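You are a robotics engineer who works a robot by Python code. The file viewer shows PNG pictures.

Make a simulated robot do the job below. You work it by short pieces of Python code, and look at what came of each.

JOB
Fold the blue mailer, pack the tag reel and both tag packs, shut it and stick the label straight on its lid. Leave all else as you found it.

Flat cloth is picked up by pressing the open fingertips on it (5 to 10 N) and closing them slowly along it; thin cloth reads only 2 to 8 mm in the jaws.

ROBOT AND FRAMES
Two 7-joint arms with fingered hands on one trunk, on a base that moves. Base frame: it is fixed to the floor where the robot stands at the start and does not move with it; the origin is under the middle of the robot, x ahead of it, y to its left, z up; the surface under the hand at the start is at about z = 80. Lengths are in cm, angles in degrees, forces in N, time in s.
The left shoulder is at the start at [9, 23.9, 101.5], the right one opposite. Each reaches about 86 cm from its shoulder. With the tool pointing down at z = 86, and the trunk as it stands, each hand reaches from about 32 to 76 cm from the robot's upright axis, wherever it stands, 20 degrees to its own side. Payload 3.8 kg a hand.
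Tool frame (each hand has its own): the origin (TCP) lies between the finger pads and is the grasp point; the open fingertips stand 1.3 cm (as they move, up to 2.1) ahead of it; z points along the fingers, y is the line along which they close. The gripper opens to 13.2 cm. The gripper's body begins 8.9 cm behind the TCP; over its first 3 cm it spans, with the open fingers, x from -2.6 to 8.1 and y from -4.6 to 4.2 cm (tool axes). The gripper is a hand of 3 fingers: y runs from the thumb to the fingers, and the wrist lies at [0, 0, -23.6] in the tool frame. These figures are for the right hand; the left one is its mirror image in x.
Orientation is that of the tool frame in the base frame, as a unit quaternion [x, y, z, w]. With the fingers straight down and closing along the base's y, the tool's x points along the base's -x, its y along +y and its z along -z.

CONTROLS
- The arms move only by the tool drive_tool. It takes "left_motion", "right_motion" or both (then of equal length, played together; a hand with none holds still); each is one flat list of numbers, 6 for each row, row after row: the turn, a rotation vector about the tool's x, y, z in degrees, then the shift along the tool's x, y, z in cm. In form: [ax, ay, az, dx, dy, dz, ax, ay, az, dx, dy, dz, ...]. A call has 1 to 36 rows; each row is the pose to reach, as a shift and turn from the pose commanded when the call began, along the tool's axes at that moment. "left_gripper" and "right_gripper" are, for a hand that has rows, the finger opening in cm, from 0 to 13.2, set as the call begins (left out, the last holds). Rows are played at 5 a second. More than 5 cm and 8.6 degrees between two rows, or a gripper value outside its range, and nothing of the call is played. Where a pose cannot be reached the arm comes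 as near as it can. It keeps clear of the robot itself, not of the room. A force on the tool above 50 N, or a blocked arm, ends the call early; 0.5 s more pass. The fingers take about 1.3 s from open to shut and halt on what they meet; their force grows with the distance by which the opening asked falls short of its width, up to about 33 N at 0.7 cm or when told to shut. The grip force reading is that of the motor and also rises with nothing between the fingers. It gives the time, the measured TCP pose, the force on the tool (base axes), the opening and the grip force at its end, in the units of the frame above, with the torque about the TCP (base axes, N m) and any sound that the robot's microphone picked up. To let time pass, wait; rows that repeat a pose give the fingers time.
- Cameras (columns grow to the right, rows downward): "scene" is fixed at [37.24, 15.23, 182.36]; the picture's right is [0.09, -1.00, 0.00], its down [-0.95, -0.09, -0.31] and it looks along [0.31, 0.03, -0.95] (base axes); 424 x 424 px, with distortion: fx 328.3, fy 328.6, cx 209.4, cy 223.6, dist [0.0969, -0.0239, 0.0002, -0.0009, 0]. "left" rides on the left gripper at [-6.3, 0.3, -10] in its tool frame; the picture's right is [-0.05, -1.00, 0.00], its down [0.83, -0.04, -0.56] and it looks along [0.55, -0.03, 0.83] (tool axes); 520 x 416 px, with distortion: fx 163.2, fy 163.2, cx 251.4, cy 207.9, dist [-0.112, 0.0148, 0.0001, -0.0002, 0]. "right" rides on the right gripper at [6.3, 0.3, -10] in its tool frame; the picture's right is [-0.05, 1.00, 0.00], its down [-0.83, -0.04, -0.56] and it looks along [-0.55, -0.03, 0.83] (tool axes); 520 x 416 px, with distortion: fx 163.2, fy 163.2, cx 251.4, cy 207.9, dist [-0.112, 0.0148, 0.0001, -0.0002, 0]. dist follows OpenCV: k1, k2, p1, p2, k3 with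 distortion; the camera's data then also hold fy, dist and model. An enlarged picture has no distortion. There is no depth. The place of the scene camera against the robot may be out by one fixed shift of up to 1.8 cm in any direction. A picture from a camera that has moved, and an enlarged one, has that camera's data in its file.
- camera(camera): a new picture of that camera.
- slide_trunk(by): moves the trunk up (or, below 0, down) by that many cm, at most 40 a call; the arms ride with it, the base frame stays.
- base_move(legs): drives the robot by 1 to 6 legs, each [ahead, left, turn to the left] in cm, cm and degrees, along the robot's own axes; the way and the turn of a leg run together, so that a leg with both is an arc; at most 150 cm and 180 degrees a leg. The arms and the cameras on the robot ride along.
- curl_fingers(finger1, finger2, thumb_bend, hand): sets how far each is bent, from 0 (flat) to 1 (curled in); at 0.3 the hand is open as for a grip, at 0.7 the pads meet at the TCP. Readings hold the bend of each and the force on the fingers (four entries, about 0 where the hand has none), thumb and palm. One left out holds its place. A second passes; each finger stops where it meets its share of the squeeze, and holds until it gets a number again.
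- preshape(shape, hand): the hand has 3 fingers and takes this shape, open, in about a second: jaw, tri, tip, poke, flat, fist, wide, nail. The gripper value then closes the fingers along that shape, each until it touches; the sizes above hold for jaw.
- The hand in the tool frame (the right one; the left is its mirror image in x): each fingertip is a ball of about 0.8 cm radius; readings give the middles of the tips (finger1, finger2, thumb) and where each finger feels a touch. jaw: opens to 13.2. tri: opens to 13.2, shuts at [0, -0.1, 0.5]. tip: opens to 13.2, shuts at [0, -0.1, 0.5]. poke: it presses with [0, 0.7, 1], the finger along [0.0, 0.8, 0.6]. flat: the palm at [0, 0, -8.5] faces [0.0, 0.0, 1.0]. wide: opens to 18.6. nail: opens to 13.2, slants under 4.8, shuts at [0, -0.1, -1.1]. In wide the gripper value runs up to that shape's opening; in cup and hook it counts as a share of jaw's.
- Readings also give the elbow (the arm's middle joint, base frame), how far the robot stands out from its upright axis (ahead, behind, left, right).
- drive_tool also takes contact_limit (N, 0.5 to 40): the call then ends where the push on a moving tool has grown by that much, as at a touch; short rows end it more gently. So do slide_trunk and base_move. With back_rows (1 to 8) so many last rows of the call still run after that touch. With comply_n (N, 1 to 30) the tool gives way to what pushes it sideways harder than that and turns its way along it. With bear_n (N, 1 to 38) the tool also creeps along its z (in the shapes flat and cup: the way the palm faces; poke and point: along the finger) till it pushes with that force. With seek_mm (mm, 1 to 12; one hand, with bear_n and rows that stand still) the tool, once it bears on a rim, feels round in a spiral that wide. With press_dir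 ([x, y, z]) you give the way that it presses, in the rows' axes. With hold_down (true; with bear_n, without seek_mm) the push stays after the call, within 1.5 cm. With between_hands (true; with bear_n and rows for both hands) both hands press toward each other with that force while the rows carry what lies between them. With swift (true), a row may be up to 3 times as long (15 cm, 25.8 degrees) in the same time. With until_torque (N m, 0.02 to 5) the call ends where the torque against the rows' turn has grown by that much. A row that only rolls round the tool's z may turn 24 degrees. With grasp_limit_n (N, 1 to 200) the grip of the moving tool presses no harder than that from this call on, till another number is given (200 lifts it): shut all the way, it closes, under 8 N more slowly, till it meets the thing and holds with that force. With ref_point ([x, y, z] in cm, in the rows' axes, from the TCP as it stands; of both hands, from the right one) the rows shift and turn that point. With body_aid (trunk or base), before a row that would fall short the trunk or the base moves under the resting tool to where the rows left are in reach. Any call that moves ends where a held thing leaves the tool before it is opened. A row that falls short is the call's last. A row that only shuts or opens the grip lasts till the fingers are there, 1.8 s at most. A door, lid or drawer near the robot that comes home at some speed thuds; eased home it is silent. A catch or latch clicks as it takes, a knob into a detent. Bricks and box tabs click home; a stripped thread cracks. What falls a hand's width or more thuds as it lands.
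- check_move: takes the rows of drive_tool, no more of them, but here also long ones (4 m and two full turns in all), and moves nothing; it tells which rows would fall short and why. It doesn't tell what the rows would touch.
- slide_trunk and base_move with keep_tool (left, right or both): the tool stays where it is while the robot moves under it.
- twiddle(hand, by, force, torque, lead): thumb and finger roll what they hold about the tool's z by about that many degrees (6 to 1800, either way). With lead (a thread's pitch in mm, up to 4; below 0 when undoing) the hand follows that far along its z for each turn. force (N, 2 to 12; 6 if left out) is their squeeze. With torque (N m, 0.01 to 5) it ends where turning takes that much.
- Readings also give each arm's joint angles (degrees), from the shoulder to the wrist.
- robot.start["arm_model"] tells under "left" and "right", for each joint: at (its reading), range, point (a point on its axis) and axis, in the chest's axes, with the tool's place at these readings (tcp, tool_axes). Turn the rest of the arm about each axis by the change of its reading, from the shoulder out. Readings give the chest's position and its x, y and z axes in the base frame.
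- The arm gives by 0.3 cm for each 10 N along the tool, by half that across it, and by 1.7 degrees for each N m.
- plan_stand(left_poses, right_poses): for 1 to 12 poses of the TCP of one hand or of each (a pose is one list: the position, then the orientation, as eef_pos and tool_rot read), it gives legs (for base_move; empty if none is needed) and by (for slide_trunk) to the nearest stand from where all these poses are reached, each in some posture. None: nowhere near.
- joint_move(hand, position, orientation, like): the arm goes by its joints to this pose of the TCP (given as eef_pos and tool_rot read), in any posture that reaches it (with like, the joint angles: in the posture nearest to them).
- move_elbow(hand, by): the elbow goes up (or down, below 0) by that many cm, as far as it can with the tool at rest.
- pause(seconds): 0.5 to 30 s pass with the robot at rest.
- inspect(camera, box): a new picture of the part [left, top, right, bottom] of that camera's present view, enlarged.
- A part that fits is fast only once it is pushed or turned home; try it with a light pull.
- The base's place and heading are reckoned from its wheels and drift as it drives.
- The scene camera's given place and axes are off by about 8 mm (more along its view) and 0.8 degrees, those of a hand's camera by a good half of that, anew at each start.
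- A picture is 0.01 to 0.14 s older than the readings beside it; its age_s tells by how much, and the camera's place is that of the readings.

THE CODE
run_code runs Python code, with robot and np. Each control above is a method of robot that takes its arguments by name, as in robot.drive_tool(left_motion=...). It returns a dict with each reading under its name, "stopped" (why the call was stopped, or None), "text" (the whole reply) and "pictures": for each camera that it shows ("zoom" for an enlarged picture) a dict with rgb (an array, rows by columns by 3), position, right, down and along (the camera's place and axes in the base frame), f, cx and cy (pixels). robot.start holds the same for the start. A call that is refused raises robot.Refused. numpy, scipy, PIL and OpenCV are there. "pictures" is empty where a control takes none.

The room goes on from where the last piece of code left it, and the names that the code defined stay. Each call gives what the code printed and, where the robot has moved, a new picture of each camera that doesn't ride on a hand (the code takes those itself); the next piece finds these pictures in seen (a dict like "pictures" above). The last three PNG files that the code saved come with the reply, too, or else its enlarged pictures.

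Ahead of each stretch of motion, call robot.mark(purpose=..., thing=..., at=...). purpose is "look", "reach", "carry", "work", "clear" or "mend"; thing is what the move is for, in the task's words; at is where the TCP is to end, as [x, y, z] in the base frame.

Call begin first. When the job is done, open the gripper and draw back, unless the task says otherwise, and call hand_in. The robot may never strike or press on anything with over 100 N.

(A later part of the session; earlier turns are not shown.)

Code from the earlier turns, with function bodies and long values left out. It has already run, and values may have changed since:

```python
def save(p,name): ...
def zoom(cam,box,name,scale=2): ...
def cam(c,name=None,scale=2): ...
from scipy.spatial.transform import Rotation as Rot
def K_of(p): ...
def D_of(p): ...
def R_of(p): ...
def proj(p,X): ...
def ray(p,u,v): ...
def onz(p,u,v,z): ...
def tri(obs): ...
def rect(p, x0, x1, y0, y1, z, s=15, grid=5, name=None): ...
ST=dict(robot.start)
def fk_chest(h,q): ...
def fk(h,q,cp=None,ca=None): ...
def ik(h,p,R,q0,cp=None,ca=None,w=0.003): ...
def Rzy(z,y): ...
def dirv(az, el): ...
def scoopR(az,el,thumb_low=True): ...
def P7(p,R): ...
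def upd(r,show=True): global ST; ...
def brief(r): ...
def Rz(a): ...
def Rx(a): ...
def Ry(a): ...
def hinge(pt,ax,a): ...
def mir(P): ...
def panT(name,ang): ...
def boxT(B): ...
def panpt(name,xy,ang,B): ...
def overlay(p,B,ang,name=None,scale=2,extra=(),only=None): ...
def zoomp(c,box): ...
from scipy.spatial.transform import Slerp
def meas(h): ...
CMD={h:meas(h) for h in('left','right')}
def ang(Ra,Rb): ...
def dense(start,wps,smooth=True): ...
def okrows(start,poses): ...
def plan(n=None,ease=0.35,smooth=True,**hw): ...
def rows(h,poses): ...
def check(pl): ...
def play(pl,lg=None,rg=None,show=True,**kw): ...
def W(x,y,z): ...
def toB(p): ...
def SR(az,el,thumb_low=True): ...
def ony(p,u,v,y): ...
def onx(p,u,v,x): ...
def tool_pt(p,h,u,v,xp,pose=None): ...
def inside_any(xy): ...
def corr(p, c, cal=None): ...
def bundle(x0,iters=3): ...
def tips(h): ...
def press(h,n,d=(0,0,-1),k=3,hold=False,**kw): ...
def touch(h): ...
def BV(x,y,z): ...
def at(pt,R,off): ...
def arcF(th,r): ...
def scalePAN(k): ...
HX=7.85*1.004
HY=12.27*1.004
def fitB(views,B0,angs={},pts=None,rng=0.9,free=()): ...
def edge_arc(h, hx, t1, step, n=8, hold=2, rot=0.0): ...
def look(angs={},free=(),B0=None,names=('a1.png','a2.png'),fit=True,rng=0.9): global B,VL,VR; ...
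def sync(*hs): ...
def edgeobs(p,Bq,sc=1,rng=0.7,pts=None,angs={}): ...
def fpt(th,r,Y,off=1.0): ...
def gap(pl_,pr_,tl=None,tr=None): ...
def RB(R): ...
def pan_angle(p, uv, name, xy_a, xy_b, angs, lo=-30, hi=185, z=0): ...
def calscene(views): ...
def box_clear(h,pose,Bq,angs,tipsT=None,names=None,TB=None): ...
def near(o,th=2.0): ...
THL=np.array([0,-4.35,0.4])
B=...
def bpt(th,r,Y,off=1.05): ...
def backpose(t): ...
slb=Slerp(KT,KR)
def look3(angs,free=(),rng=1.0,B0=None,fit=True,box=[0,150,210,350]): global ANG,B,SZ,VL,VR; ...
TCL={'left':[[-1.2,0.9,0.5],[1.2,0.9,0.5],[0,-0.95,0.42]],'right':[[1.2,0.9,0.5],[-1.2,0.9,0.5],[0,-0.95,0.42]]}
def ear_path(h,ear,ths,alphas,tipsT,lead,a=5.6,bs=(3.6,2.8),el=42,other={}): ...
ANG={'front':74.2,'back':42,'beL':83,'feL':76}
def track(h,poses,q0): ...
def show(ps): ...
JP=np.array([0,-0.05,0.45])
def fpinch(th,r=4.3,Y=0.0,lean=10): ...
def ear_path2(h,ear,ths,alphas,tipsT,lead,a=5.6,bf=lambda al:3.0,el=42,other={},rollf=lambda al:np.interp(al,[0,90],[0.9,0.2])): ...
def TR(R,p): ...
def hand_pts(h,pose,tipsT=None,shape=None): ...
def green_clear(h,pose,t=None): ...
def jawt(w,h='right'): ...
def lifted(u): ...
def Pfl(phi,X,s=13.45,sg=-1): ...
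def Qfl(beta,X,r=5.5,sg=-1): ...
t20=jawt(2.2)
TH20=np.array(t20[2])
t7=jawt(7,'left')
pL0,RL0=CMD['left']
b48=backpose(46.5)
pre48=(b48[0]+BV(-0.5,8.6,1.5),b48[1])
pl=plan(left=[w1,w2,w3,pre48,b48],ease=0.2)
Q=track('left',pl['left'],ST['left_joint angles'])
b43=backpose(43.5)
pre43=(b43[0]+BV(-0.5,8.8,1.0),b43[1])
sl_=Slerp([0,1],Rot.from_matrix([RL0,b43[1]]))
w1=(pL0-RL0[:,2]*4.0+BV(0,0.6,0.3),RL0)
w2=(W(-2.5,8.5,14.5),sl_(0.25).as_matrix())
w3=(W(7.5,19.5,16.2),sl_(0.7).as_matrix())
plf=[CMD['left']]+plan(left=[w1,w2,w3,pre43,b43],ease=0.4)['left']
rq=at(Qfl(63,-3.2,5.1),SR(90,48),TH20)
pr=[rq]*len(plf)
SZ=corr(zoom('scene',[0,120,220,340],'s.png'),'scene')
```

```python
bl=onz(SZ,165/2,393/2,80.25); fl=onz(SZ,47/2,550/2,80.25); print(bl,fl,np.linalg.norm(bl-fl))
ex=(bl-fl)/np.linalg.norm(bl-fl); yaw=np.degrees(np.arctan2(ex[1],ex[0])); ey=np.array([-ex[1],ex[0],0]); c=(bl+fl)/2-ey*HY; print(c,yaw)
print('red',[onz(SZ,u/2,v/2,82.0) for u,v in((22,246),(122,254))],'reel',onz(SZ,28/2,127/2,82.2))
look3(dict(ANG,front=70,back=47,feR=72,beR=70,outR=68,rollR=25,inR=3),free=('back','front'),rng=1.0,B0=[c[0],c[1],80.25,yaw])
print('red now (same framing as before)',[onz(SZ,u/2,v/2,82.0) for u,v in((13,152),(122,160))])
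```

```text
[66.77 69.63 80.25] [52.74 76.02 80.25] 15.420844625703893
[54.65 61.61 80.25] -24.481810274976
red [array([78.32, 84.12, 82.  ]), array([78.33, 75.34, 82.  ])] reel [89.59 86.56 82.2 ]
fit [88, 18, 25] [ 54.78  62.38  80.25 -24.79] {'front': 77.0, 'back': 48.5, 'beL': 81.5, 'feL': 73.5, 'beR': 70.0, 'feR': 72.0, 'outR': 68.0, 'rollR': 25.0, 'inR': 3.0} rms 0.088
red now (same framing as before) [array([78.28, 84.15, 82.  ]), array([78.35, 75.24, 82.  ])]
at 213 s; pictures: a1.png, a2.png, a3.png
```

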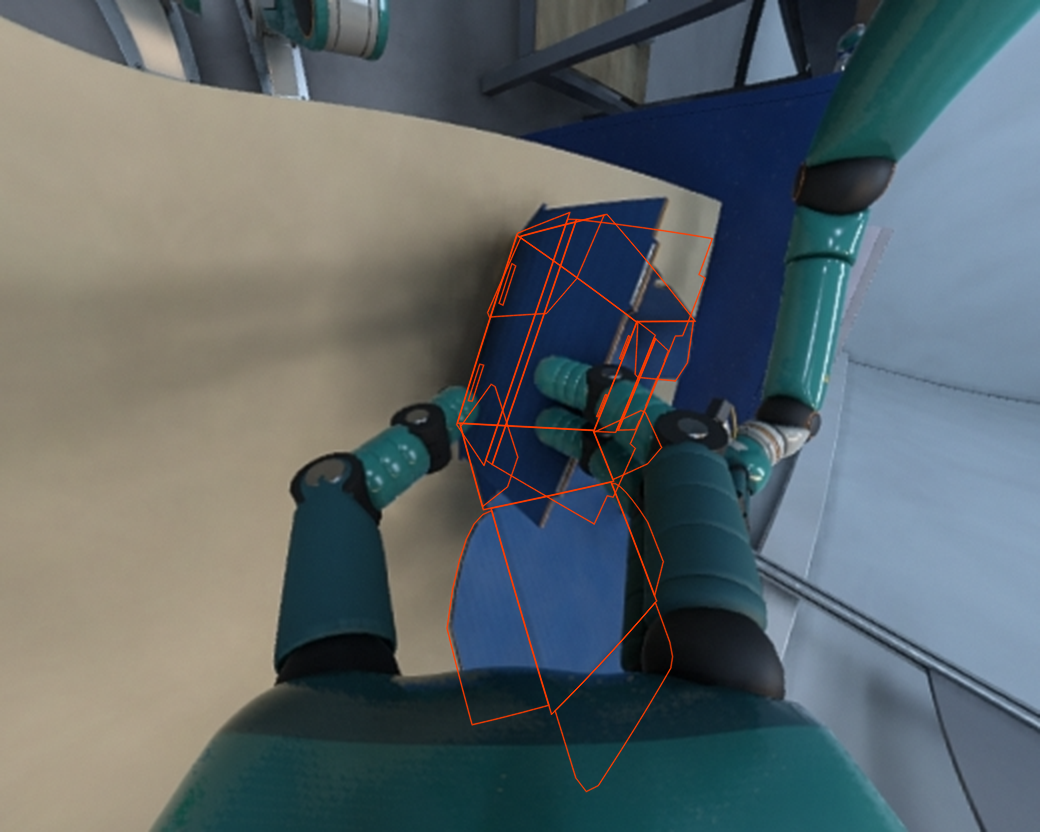

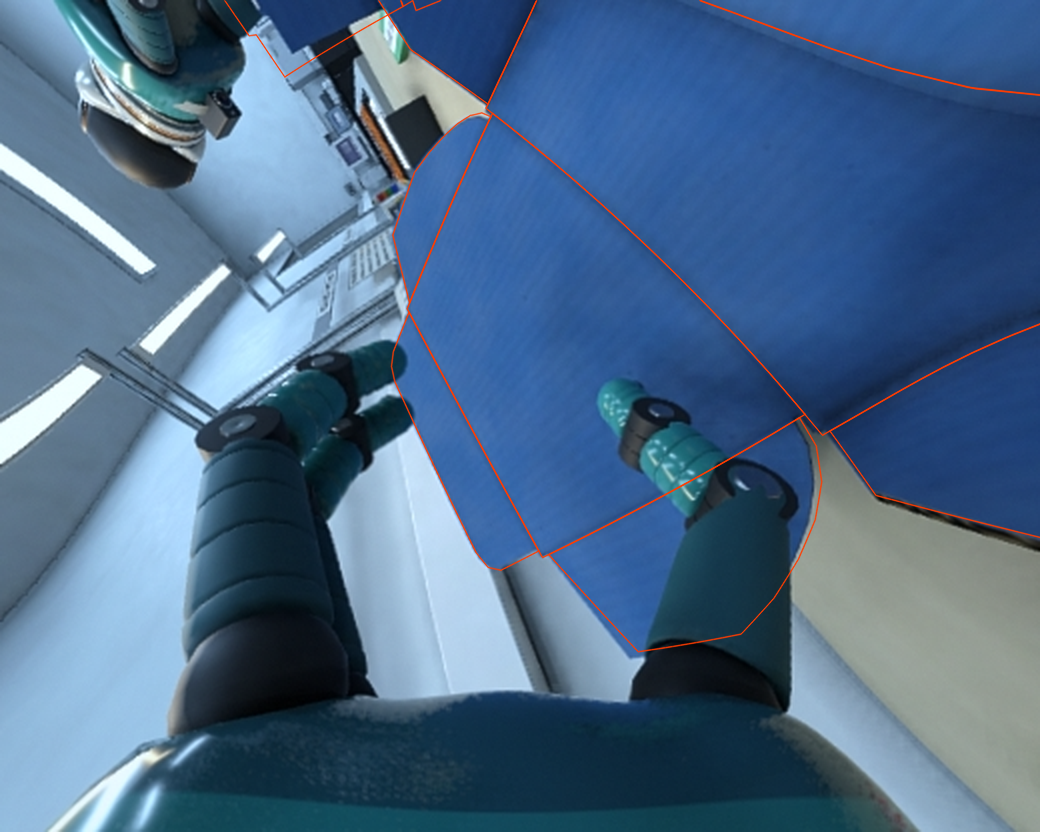

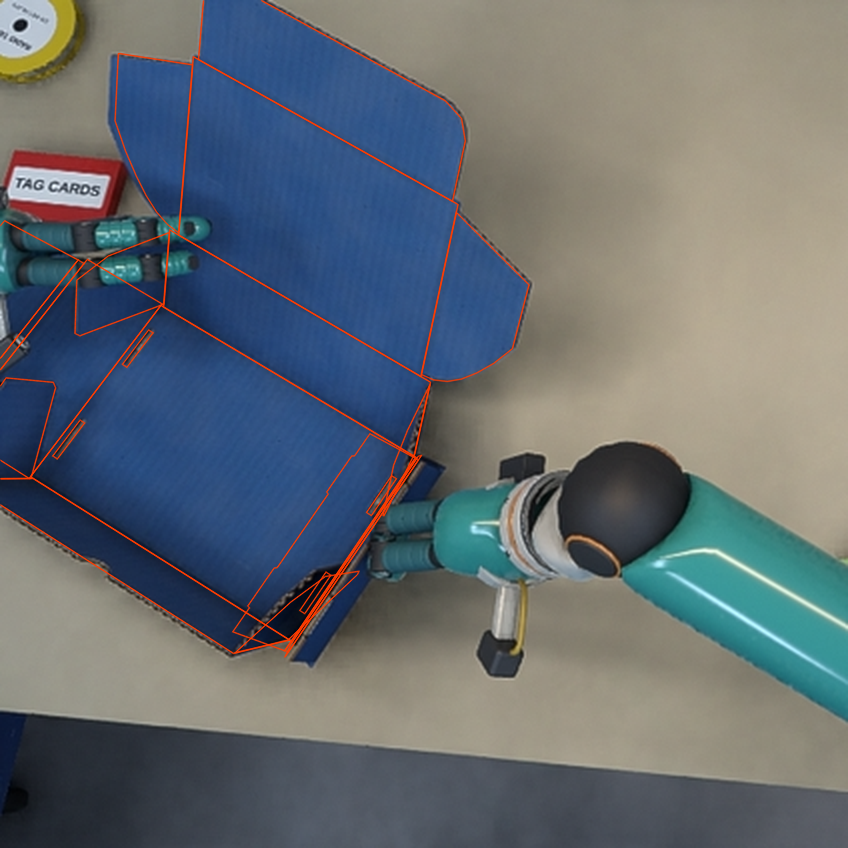

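```python
look3(dict(ANG,outR=57,rollR=22,inR=3,beR=72,feR=76),free=('back','front','outR','rollR','beL'),rng=0.9)
def epinch(th,lam,a=5.3,b=4.1,Y=12.2,side=4):
    t=np.radians(th); c=W(HX-a*np.sin(t)+b*np.cos(t),Y,a*np.cos(t)+b*np.sin(t))
    R=RB(Ry(lam))@SR(-90,90-side)
    return at(c,R,JP)
th0=ANG['back']
e0=epinch(th0,12); show(e0); e1=epinch(92.5,-26); show(e1)
for ps,th in((e0,th0),(e1,92.5)):
    print(near(box_clear('left',ps,B,dict(ANG,back=th,beL=90),TCL['left']),3), np.linalg.norm(ps[0]-ps[1][:,2]*23.6-np.array([11,71.1,101.5])))
pL0,RL0=CMD['left']; show(CMD['left']); print(ang(RL0,e0[1]))
sl_=Slerp([0,1],Rot.from_matrix([RL0,e0[1]]))
ab=(e0[0]-e0[1][:,2]*5.0,e0[1])
way=[(W(9.5,9.5,15.0),sl_(0.3).as_matrix()),(W(7.8,12.2,14.5),sl_(0.7).as_matrix()),ab,e0]
pl=plan(left=way,ease=0.3); check(pl)
Q=track('left',pl['left'],ST['left_joint angles'])
for i,((q,e),ps) in enumerate(zip(Q,pl['left'])): print(toB(ps[0]),np.round(q),round(e,2),fk('left',q)[2][3],near(box_clear('left',ps,B,ANG,jawt(4.5,'left')),1.5))
```

```text
fit [87, 16, 30] [ 54.89  62.24  80.25 -24.73] {'front': 75.7, 'back': 49.0, 'beL': 81.3, 'feL': 73.5, 'beR': 72.0, 'feR': 76.0, 'outR': 56.5, 'rollR': 20.2, 'inR': 3.0} rms 0.073
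p [ 6.66 12.18  7.01] x [ 0.89 -0.41 -0.21] y [-0.4  -0.91  0.07] z [-0.22  0.02 -0.98]
p [ 2.21 12.18  4.27] x [ 0.82 -0.38  0.44] y [-0.45 -0.89  0.06] z [ 0.37 -0.25 -0.9 ]
{'beL': (-0.1, 12)} 60.81776440959673
{'base': (2.5, 0), 'front': (2.1, 45), 'feL': (1.9, 45), 'beL': (-0.1, 0), 'outL': (2.6, 0), 'table': (2.7, 0)} 43.100093720757464
p [11.93  5.66 14.15] x [0.86 0.11 0.5 ] y [-0.44 -0.35  0.83] z [ 0.27 -0.93 -0.25]
80.32090540017559
check: 12 rows; every row is in reach
left fingertips at the last pose, as now bent (base frame): [[63.2, 67.1, 87.2], [65.3, 66.1, 86.7], [67.8, 74.5, 86.4]]
[11.25  6.73 14.46] [ 85.  69. -37.  76. -44.  60.  86.] 0.01 [34.07 93.73 97.76] {}
[10.53  7.87 14.76] [ 90.  70. -40.  73. -48.  66.  89.] 0.02 [34.66 93.48 99.74] {}
[ 9.84  8.97 14.96] [ 95.  70. -44.  70. -52.  73.  91.] 0.02 [ 35.5   92.79 101.63] {}
[ 9.25  9.9  14.99] [101.  69. -48.  66. -56.  81.  93.] 0.02 [ 36.57  91.63 103.4 ] {}
[ 8.67 10.8  14.92] [107.  67. -52.  61. -61.  88.  94.] 0.03 [ 37.74  90.08 105.07] {}
[ 8.17 11.58 14.78] [112.  64. -56.  56. -66.  95.  93.] 0.03 [ 38.95  88.14 106.62] {}
[ 7.85 12.1  14.59] [117.  60. -60.  51. -70. 101.  92.] 0.03 [ 40.16  85.78 107.99] {}
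[ 7.76 12.3  14.28] [121.  55. -64.  46. -75. 106.  91.] 0.04 [ 41.31  82.99 109.09] {}
[ 7.73 12.4  13.62] [124.  50. -69.  40. -79. 109.  88.] 0.04 [ 42.28  80.05 109.71] {}
[ 7.71 12.49 12.58] [126.  45. -73.  34. -83. 112.  85.] 0.05 [ 43.04  77.11 109.79] {}
[ 7.51 12.49 10.77] [125.  44. -74.  34. -85. 112.  85.] 0.01 [ 43.33  76.41 109.  ] {}
[ 6.66 12.18  7.01] [120.  48. -74.  44. -84. 108.  90.] 0.05 [ 42.97  79.14 106.99] {'beL': (1.3, 24)}
at 213 s; pictures: scene, a1.png, a2.png, a3.png
```

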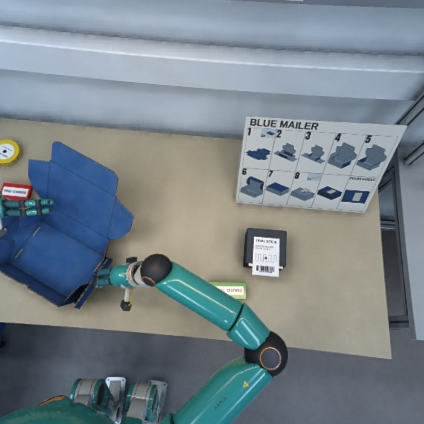

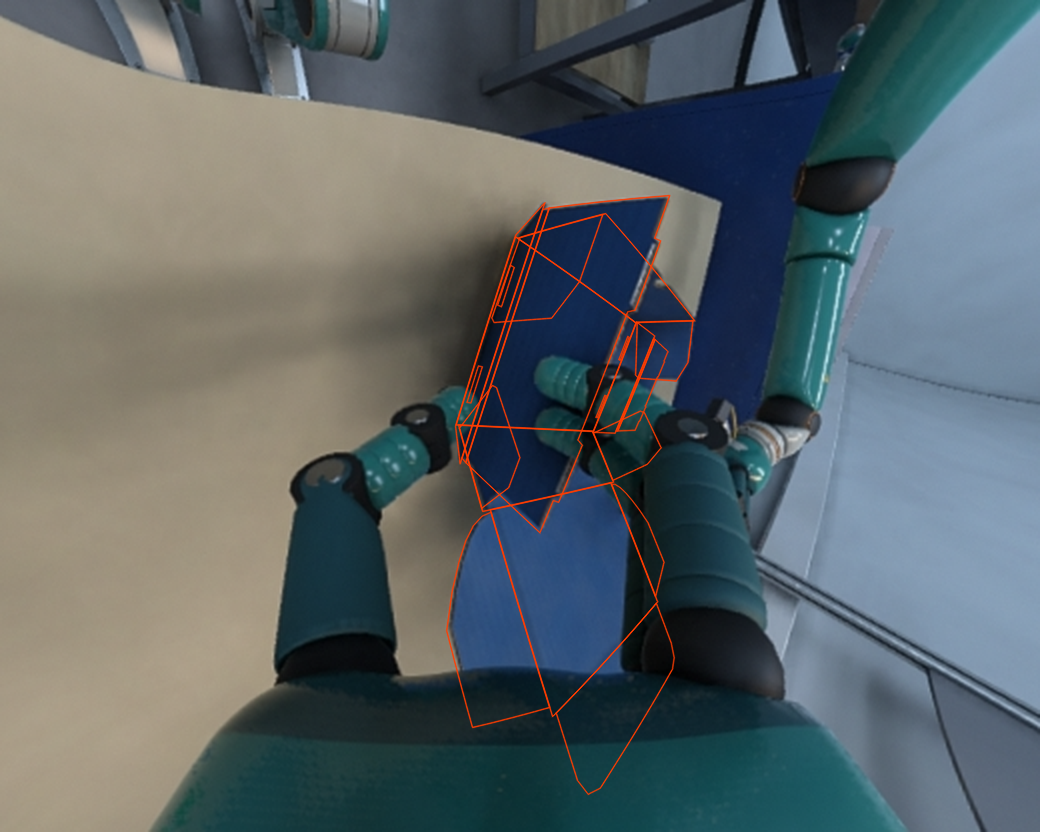

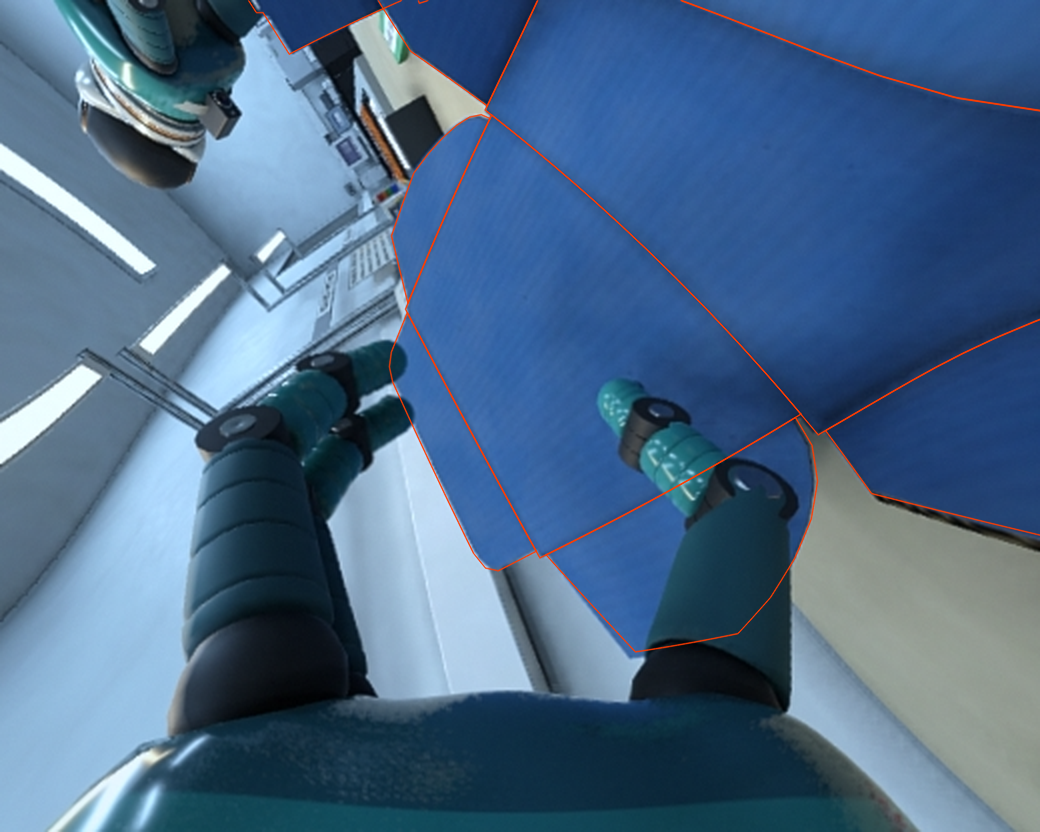

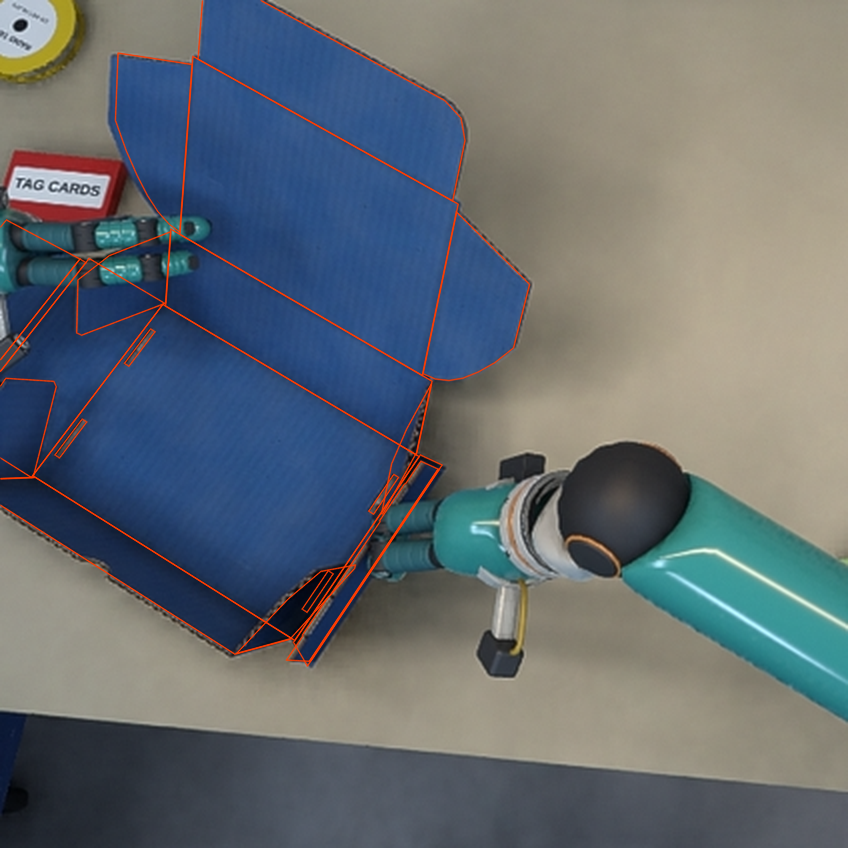

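```python
print(tips('right'))
def FT(w): return np.array([0,w/2+0.85,0.5])
def flap_pt(h1,beta,r,X,sg=-1,off=1.05):
    # centre of a fingertip that bears on the inner flap's outer face, r from the roll
    a=np.radians(h1); b=np.radians(h1+beta)
    y=HY+7.53*np.cos(a)+r*np.cos(b)+off*np.sin(b); z=7.53*np.sin(a)+r*np.sin(b)-off*np.cos(b)
    return W(X,sg*y,z)
e0=epinch(th0,10,Y=12.45); sl_=Slerp([0,1],Rot.from_matrix([RL0,e0[1]]))
ab=(e0[0]-e0[1][:,2]*4.2,e0[1])
plf=plan(left=[(W(9.5,9.5,14.6),sl_(0.3).as_matrix()),(W(7.8,12.2,13.8),sl_(0.72).as_matrix()),ab,e0],ease=0.35,n=13)['left']
r0_=at(flap_pt(54,22,5.5,3.0),SR(90,30),FT(6.2))
pr=plan(right=[(CMD['right'][0]+BV(0,-0.9,-1.0),CMD['right'][1]),r0_],n=len(plf),ease=0.3)['right']
for i,ps in enumerate(pr):
    t=jawt(min(6.2,2.2+max(0,(i+1)*0.2-0.1)*10)); print(toB(ps[0]+ps[1]@np.array(t[1])),near(box_clear('right',ps,B,ANG,t),1.5))
for ps in plf[-5:]: print(near(box_clear('left',ps,B,ANG,jawt(4.5,'left')),1.5))
pl={'left':plf,'right':pr}; check(pl)
```

```text
[[  0.45 -20.14  13.14]
 [  2.58 -18.97  13.09]
 [  2.88 -22.13  10.6 ]]
[  2.3  -19.56  12.72] {'inR': (0.7, 12)}
[  2.06 -18.95  12.98] {'inR': (0.1, 12)}
[  2.04 -18.67  12.92] {'inR': (-0.2, 12)}
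[  2.21 -18.72  12.53] {'inR': (-0.1, 12)}
[  2.4  -18.78  12.18] {'inR': (0.0, 12)}
[  2.6  -18.84  11.87] {'inR': (0.2, 12)}
[  2.81 -18.91  11.61] {'inR': (0.3, 12)}
[  3.03 -18.96  11.41] {'inR': (0.4, 12)}
[  3.27 -19.01  11.27] {'inR': (0.4, 12)}
[  3.51 -19.05  11.18] {'inR': (0.5, 12)}
[  3.75 -19.08  11.15] {'inR': (0.5, 12)}
[  3.98 -19.09  11.15] {'inR': (0.5, 12)}
[  4.2  -19.09  11.17] {'inR': (0.5, 12)}
{}
{}
{}
{}
{}
check: 13 rows; every row is in reach
left fingertips at the last pose, as now bent (base frame): [[63.3, 67.3, 87.2], [65.4, 66.3, 86.7], [67.9, 74.7, 86.4]]
right fingertips at the last pose, as now bent (base frame): [[48.1, 43.2, 89.6], [50.3, 42.2, 89.6], [48.3, 40.9, 86.3]]
at 213 s; pictures: scene
```

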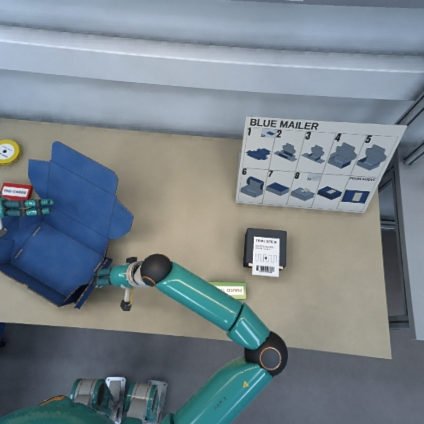

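```python
robot.mark(purpose='mend',thing='left back ear of the blue mailer (hold the box and raise the back wall)',at=[float(v) for v in e0[0]])
r=play({'left':plf},lg=4.5)
VL=corr(cam('left'),'left'); overlay(VL,B,ANG,'a2.png'); print(tips('left'))
```

```text
t=215.9 stop=None
 l p=[66.24, 70.66, 87.15] F=[0.0, -0.1, 0.3] T=[-0.02, -0.01, -0.01] w=4.47 g=0.0 ff=[0.1, 0.0, 0.0, 0.1, 0.1, 0.1] q=[120, 49, -73, 47, -84, 107, 91]
 r p=[48.19, 42.1, 92.5] F=[-0.4, -0.6, 0.5] T=[-0.02, -0.04, 0.05] w=2.21 g=0.0 ff=[0.0, 0.4, 0.0, 0.1, 0.1, 0.0] q=[105, 74, -58, 114, 120, -62, -34]
  >right_touch: [-, [-1.69, 2.88, 0.29], -]
   left err [ 0.12 -0.09 -0.12] 0.3
[[ 5.52  9.42  6.9 ]
 [ 7.9   9.37  6.39]
 [ 6.64 15.58  6.28]]
at 216 s; pictures: scene, a2.png
```

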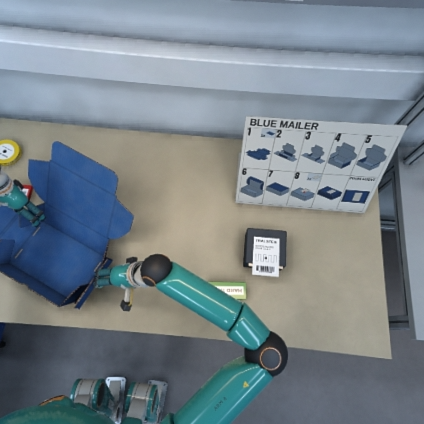

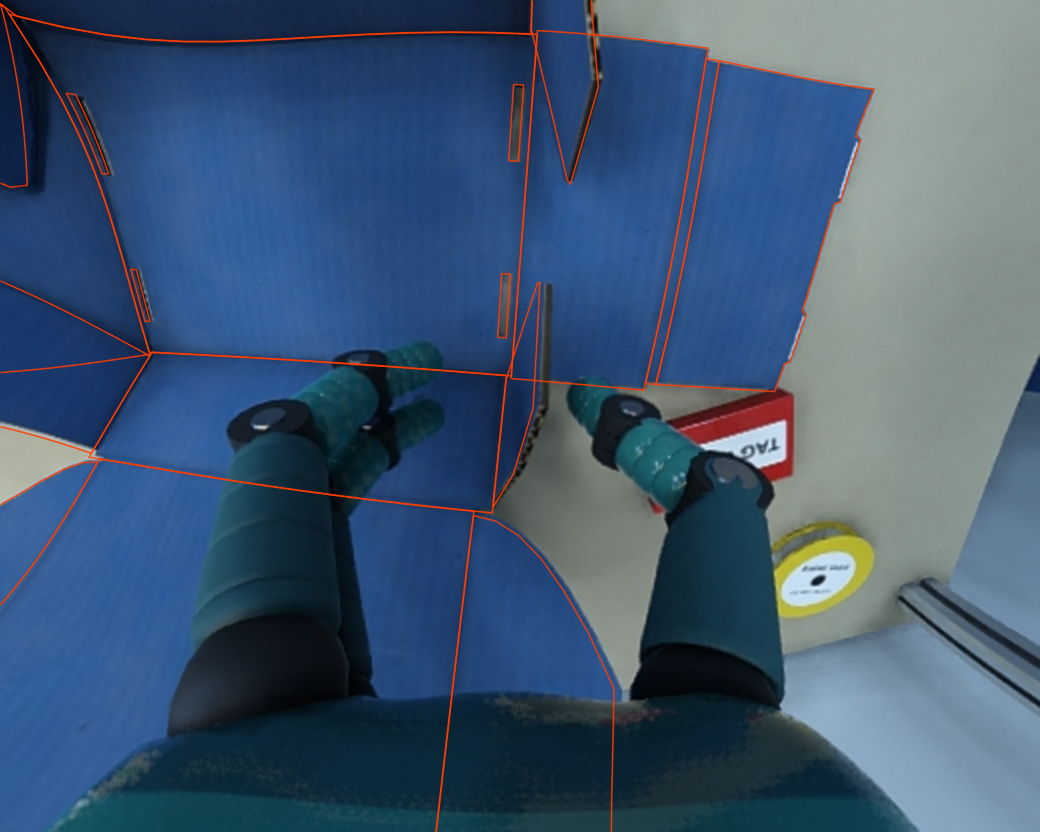

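```python
e0=epinch(th0,10,Y=12.15)
r=play({'left':[e0,e0,e0]},lg=0,grasp_limit_n=33)
print(tips('left'))
ths=np.array([51,55,60,65,70,74.5,78.5,82,84.5,86,86.5,86.5,86.5])
def lam(th): return np.interp(th,[th0,92.5],[10,-27])
plf=[(lambda ps,u:(ps[0]+BV(-0.4*u,0,0),ps[1]))(epinch(th,lam(th),Y=12.15),(th-th0)/(86.5-th0)) for th in ths]
rw=[(CMD['right'][0]+BV(0,-0.9,-1.0),CMD['right'][1]),at(flap_pt(58,24,5.5,3.0),SR(82,35),FT(6.2)),at(flap_pt(72,28,5.5,3.0),SR(90,30),FT(6.2)),at(flap_pt(86,32,5.5,3.0),SR(90,31),FT(6.2))]
pr=plan(right=rw,n=len(plf),ease=0.3)['right']
for i,ps in enumerate(pr):
    t=jawt(6.2); print(ths[i],toB(ps[0]+ps[1]@FT(6.2)),toB(ps[0]+ps[1]@np.array(t[2])),near(box_clear('right',ps,B,dict(ANG,back=ths[i]),t,['dustR','lid','beR']),2),near(box_clear('left',plf[i],B,dict(ANG,back=ths[i]),TCL['left'],['dustL','lid','front','feL']),2.5))
pl={'left':plf,'right':pr}; print(okrows(CMD['left'],plf)); check(pl)
```

```text
t=217.0 stop=None
 l p=[66.12, 70.34, 87.13] F=[0.0, 0.0, -0.9] T=[0.01, -0.02, -0.01] w=2.1 g=0.0 ff=[0.0, 0.0, 0.0, 0.1, 0.2, 0.0] q=[120, 49, -73, 48, -84, 106, 92]
 r p=[48.19, 42.12, 92.5] F=[-0.1, -0.5, 0.1] T=[0.03, 0.01, 0.04] w=2.21 g=0.0 ff=[0.0, 0.3, 0.0, 0.0, 0.0, 0.0] q=[105, 74, -58, 114, 120, -62, -34]
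  >right_touch: [-, [-1.71, 2.86, 0.34], -]
   left err [ 0.12 -0.14 -0.14] 0.3
[[ 5.58 10.23  6.72]
 [ 7.96 10.18  6.39]
 [ 6.75 13.92  6.42]]
51.0 [  0.76 -19.17  13.55] [  3.6  -24.4    8.27] {} {}
55.0 [  0.96 -19.12  13.1 ] [  3.44 -24.39   7.69] {} {}
60.0 [  1.19 -19.04  12.67] [  3.27 -24.35   7.12] {} {}
65.0 [  1.45 -18.96  12.31] [  3.09 -24.25   6.61] {} {}
70.0 [  1.73 -18.85  12.01] [  2.92 -24.09   6.16] {} {}
74.5 [  2.03 -18.71  11.81] [  2.76 -23.87   5.8 ] {} {}
78.5 [  2.34 -18.55  11.69] [  2.61 -23.57   5.52] {} {}
82.0 [  2.65 -18.37  11.65] [  2.48 -23.21   5.34] {} {}
84.5 [  2.95 -18.15  11.68] [  2.37 -22.78   5.24] {} {}
86.0 [  2.98 -17.21  12.06] [  2.61 -21.6    5.44] {} {}
86.5 [  3.01 -15.28  12.66] [  2.93 -19.42   5.87] {} {}
86.5 [  3.03 -13.3   12.83] [  3.03 -17.42   6.03] {} {}
86.5 [  3.   -11.19  12.86] [  3.   -15.37   6.1 ] {'beR': (0.4, 24)} {}
True
check: 13 rows; every row is in reach
left fingertips at the last pose, as now bent (base frame): [[60.5, 71.2, 84.2], [62.6, 70.4, 85.0], [62.9, 73.6, 84.5]]
right fingertips at the last pose, as now bent (base frame): [[51.4, 50.4, 91.3], [53.6, 49.4, 91.3], [51.6, 48.0, 88.0]]
at 217 s; pictures: scene
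```

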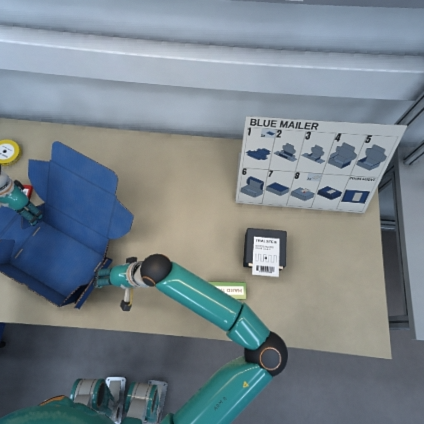

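```python
r=play({'left':[CMD['left']]},lg=0,grasp_limit_n=33)
print(tips('left'))
if ST['left_width']<0.5 and ST['left_finger forces'][4]>6:
    ths=np.array([th0,th0,th0,49.5,51,54,58,62.5,67,71.5,76,80,83,85.3,86.5])
    plf=[(lambda ps,u:(ps[0]+BV(-0.4*u,0,0),ps[1]))(epinch(th,lam(th),Y=12.15),(th-th0)/(86.5-th0)) for th in ths]
    rw=[(CMD['right'][0]+BV(0,-0.7,-0.9),Slerp([0,1],Rot.from_matrix([CMD['right'][1],SR(90,31)]))(0.2).as_matrix()),at(flap_pt(62,25,5.5,3.4),SR(86,33),FT(6.2)),at(flap_pt(72,27,5.5,3.5),SR(90,31),FT(6.2)),at(flap_pt(80,29,5.5,3.5),SR(90,31),FT(6.2))]
    pr=plan(right=rw,n=10,ease=0.2)['right']; pr+= [pr[-1]]*(len(plf)-len(pr))
    robot.mark(purpose='work',thing='back wall and right side wall of the blue mailer (stand them up)',at=[float(v) for v in plf[-1][0]])
    r=play({'left':plf,'right':pr},rg=6.2)
    print(tips('left'),tips('right'))
    look3(dict(ANG,back=86,beL=90,outR=80,rollR=26,inR=3,beR=84,feR=85),free=('back','front','outR'),rng=1.1,B0=[B[0]-0.2,B[1],80.25,B[3]+0.5])
```

```text
t=218.4 stop=None
 l p=[66.13, 70.35, 87.1] F=[0.6, -0.3, 0.3] T=[-0.02, 0.01, 0.0] w=0.0 g=32.9 ff=[14.8, 14.9, 0.0, 0.1, 30.1, 0.0] q=[120, 49, -73, 48, -84, 106, 92]
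 r p=[48.2, 42.12, 92.49] F=[0.7, -0.8, 0.0] T=[0.0, 0.02, 0.0] w=2.21 g=0.0 ff=[0.0, 0.4, 0.1, 0.0, 0.0, 0.0] q=[105, 74, -58, 114, 120, -62, -34]
  >left_touch: [[-1.22, 0.25, 0.38], [1.13, 0.19, 0.53], [-0.01, -0.04, 0.43]]
  >right_touch: [-, [-1.73, 2.9, 0.32], -]
   left err [ 0.13 -0.13 -0.17] 0.3
[[ 5.61 11.37  6.58]
 [ 7.98 11.36  6.18]
 [ 6.8  12.71  6.46]]
t=221.8 stop=None
 l p=[62.01, 72.28, 85.18] F=[0.2, 0.9, 3.7] T=[-0.03, -0.11, 0.04] w=0.0 g=32.4 ff=[15.8, 17.3, 0.0, 0.1, 33.5, 0.0] q=[101, 82, -62, 102, -88, 70, 110]
 r p=[51.62, 46.97, 90.13] F=[0.2, -0.4, 0.5] T=[0.01, -0.01, -0.03] w=6.23 g=0.1 ff=[0.6, 0.1, 0.0, 0.1, 0.1, 0.0] q=[98, 74, -63, 129, 69, -33, 24]
  >left_touch: [[-1.18, 0.21, 0.36], [1.05, 0.17, 0.45], [0.01, -0.09, 0.38]]
  >right_touch: [[1.61, 3.98, 1.41], -, -]
   left err [-0.02 -0.03  0.09] 0.4
   right err [-0.05  0.08  0.05] 0.5
[[ 1.4  11.4   4.05]
 [ 3.61 11.39  4.99]
 [ 2.37 12.65  4.57]] [[  2.23 -12.76  12.97]
 [  4.6  -12.82  12.91]
 [  3.46 -16.95   6.31]]
fit [55, 19, 11] [ 54.37  62.63  80.25 -24.18] {'front': 73.4, 'back': 84.6, 'beL': 90.0, 'feL': 73.5, 'beR': 84.0, 'feR': 85.0, 'outR': 80.4, 'rollR': 26.0, 'inR': 3.0} rms 0.048
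at 222 s; pictures: scene, a1.png, a2.png, a3.png
```

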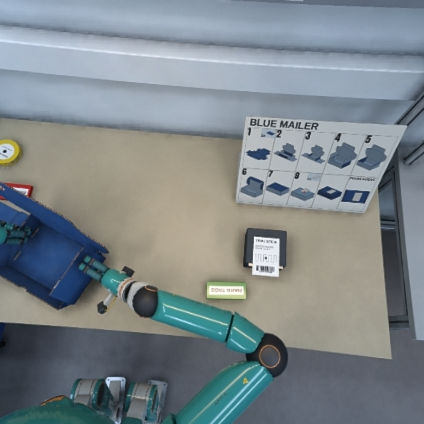

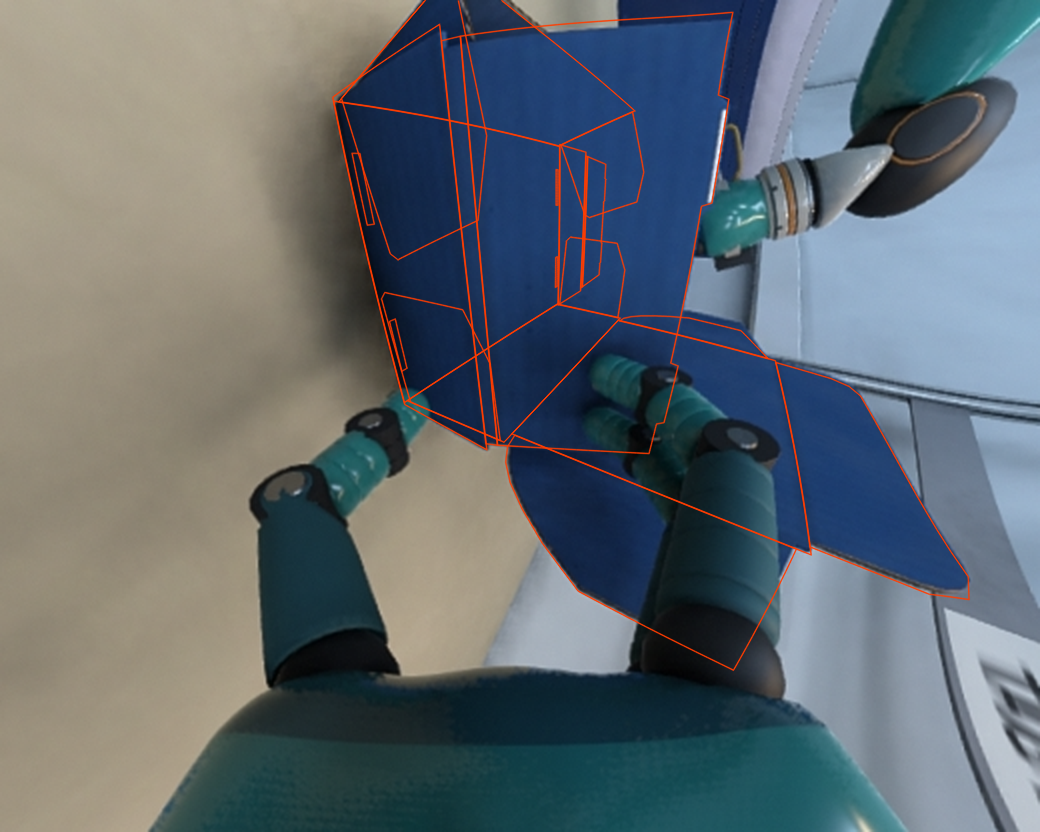

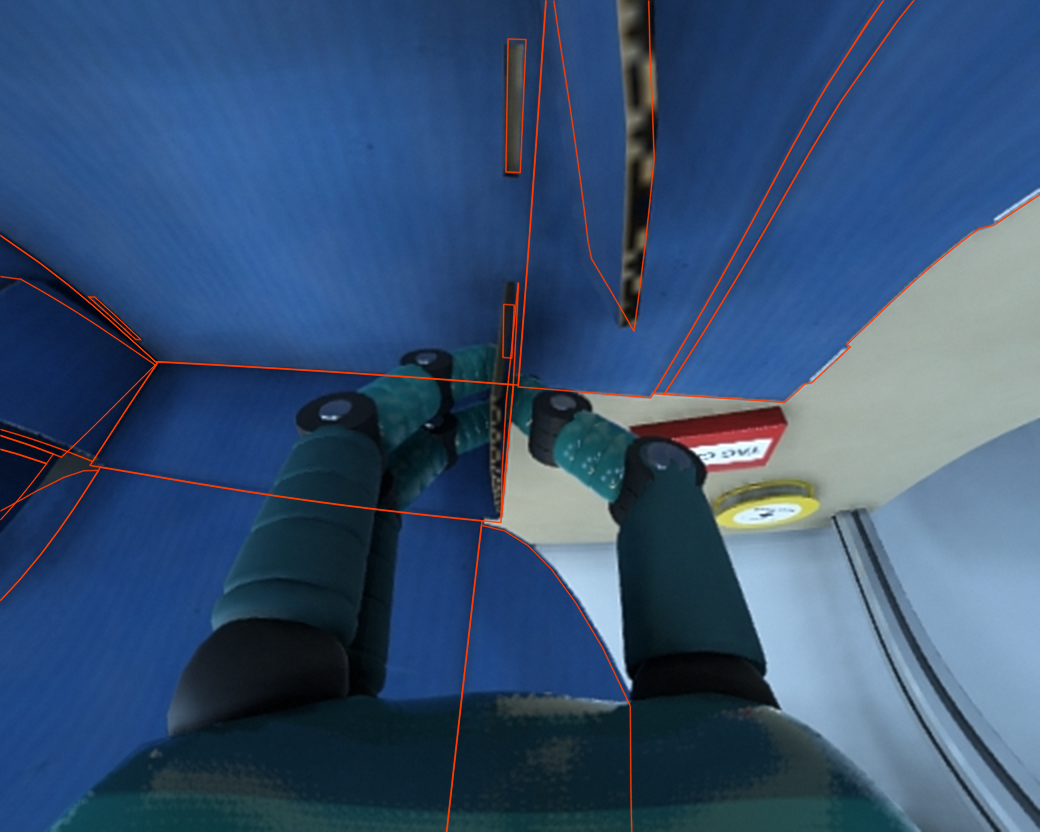

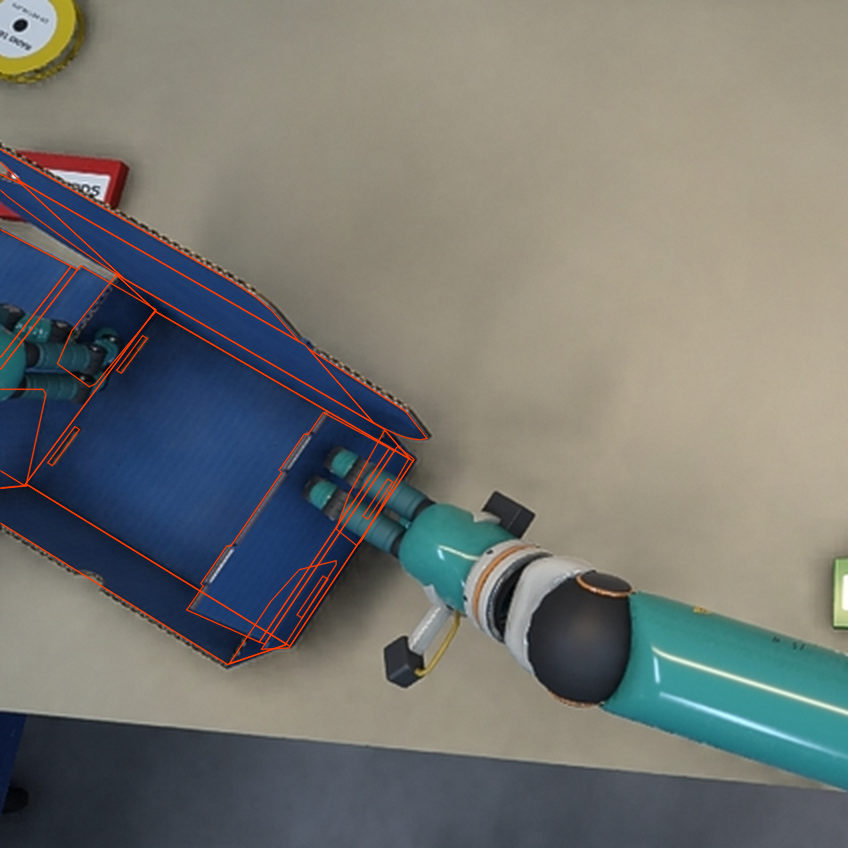

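```python
def rollpose(h1,beta,r,X,w,el,lean,sg=-1):
    R=RB(Ry(-lean))@SR(-90*sg,el)
    b=np.radians(h1+beta); n=BV(0,sg*np.sin(b),-np.cos(b)); extra=1.2*abs(R[:,0]@n)
    c=flap_pt(h1,beta,r,X,sg,1.05+extra)
    if beta>90: c=c+BV(0,-sg*0.62*np.clip((beta-90)/90,0,1),0)
    return at(c,R,FT(w))
tab=[(86,31,5.5,6.2,31,2),(90,38,5.5,6.2,33,5),(90,50,5.5,6.2,38,8),(90,62,5.5,6.2,43,10),(90,75,5.5,6.2,49,12),(90,90,5.4,6.2,55,13),(90,105,5.3,6.2,60,14),(90,120,5.2,6.2,64,14)]
for h1,be,r_,w,el,ln in tab:
    ps=rollpose(h1,be,r_,3.3,w,el,ln); t=jawt(w)
    a_=dict(ANG,back=92.5,outR=h1,rollR=min(be-8,90),inR=be-min(be-8,90),beR=90,feR=90)
    print(be,toB(ps[0]+ps[1]@FT(w)),toB(ps[0]+ps[1]@np.array(t[2])),near(box_clear('right',ps,B,a_,t),2.2),gap(CMD['left'],ps,None,t)[0])
```

```text
31 [  3.3 -11.3  12.9] [  3.54 -15.48   6.14] {'lid': (1.9, 12), 'outR': (1.6, 24), 'rollR': (1.9, 24), 'inR': (-0.2, 0), 'dustR': (1.6, 21)} 17.9
38 [ 3.3  -9.81 12.55] [  3.88 -14.22   5.96] {'lid': (1.9, 16), 'beR': (1.0, 24), 'outR': (0.8, 24), 'rollR': (1.4, 24), 'inR': (-0.2, 0), 'dustR': (1.9, 20)} 16.4
50 [ 3.3  -8.86 11.97] [  4.16 -13.84   5.82] {'lid': (2.0, 12), 'beR': (0.6, 24), 'outR': (0.4, 24), 'rollR': (1.3, 24), 'inR': (-0.2, 0), 'dustR': (2.1, 20)} 15.3
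62 [ 3.3  -8.04 11.2 ] [  4.3  -13.54   5.54] {'lid': (2.0, 12), 'beR': (0.3, 24), 'outR': (0.1, 24), 'rollR': (1.4, 24), 'inR': (-0.2, 0)} 14.4
75 [ 3.3  -7.34 10.2 ] [  4.37 -13.41   5.17] {'lid': (2.0, 12), 'beR': (0.2, 24), 'outR': (-0.1, 24), 'rollR': (1.5, 25), 'inR': (-0.2, 0), 'dustR': (1.6, 48)} 13.7
90 [ 3.3  -6.92  8.85] [  4.31 -13.49   4.49] {'lid': (2.1, 12), 'beR': (0.3, 24), 'outR': (0.0, 24), 'rollR': (1.9, 28), 'inR': (-0.2, 0), 'dustR': (1.2, 48)} 13.3
105 [ 3.3  -6.75  7.44] [  4.24 -13.69   3.67] {'beR': (0.5, 24), 'outR': (0.2, 24), 'inR': (-0.2, 0), 'dustR': (1.5, 48)} 13.3
120 [ 3.3  -6.96  6.06] [  4.12 -14.15   2.76] {'beR': (1.0, 24), 'outR': (0.7, 24), 'inR': (-0.3, 0), 'dustR': (1.7, 48), 'table': (2.1, 24)} 13.8
at 222 s; pictures: none, as the robot has not moved
```

```python
pL0,RL0=CMD['left']; cE=pL0+RL0@JP; print(toB(cE))
def ear_more(dth,dz,lamf=0.7):
    T=boxT(B)@hinge((HX,0,0),(0,-1,0),dth)@np.linalg.inv(boxT(B)); c=(T@np.r_[cE,1])[:3]+[0,0,-dz]
    return at(c,RB(Ry(-dth*lamf))@RL0,JP)
plf=[ear_more(*v) for v in((0,0),(1.5,0),(4,0),(6.5,0.05),(8,0.2),(8,0.35))]
rp=[rollpose(*v) for v in((84,30,5.5,3.3,6.2,31,1),(88,33,5.5,3.3,6.2,32,2.5),(90,37,5.5,3.3,6.2,34,4),(90,39,5.5,3.3,6.2,36,5),(90,41,5.5,3.3,6.2,37,6),(90,44,5.5,3.3,6.2,39,7),(90,50,5.5,3.3,6.2,41,8),(90,57,5.5,3.3,6.2,44,9),(90,62,5.5,3.3,6.2,46,10),(90,65,5.5,3.3,6.2,47,10.5))]
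plf+=[plf[-1]]*(len(rp)-len(plf)); pl={'left':plf,'right':rp}; check(pl)
robot.mark(purpose='work',thing='right inner wall of the blue mailer (roll over)',at=[float(v) for v in rp[-1][0]])
r=play(pl)
look3(dict(ANG,back=92,outR=90,rollR=55,inR=10,beR=90,feR=100,front=76),free=('back','front'),rng=0.9)
```

```text
[ 3.18 11.99  4.42]
check: 10 rows; every row is in reach
left fingertips at the last pose, as now bent (base frame): [[60.4, 72.2, 82.9], [62.4, 71.3, 84.0], [61.9, 73.0, 83.6]]
right fingertips at the last pose, as now bent (base frame): [[53.1, 54.6, 90.9], [55.2, 53.6, 91.4], [52.6, 48.4, 85.9]]
t=224.2 stop=None
 l p=[61.46, 72.39, 84.53] F=[1.4, 0.7, 11.0] T=[-0.08, -0.14, 0.04] w=0.0 g=32.9 ff=[16.8, 18.0, 0.0, 0.0, 35.4, 0.1] q=[96, 87, -62, 108, -92, 61, 112]
 r p=[53.21, 50.89, 88.99] F=[-0.5, -1.2, 2.3] T=[0.1, 0.0, -0.01] w=6.16 g=0.1 ff=[2.8, 0.0, 0.0, 0.0, 0.0, 0.0] q=[111, 59, -69, 122, 66, -56, 26]
  >left_touch: [[-1.18, 0.31, 0.36], [1.09, 0.24, 0.34], [0.1, -0.07, 0.41]]
  >right_touch: [[1.61, 3.97, 1.36], -, -]
   left err [-0.01 -0.17  0.51] 0.7
   right err [-0.02 -0.09  0.04] 0.4
fit [29, 18, 21] [ 54.53  62.61  80.25 -24.43] {'front': 73.2, 'back': 92.0, 'beL': 90.0, 'feL': 73.5, 'beR': 90.0, 'feR': 100.0, 'outR': 90.0, 'rollR': 55.0, 'inR': 10.0} rms 0.095
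at 224 s; pictures: scene, a1.png, a2.png, a3.png
```

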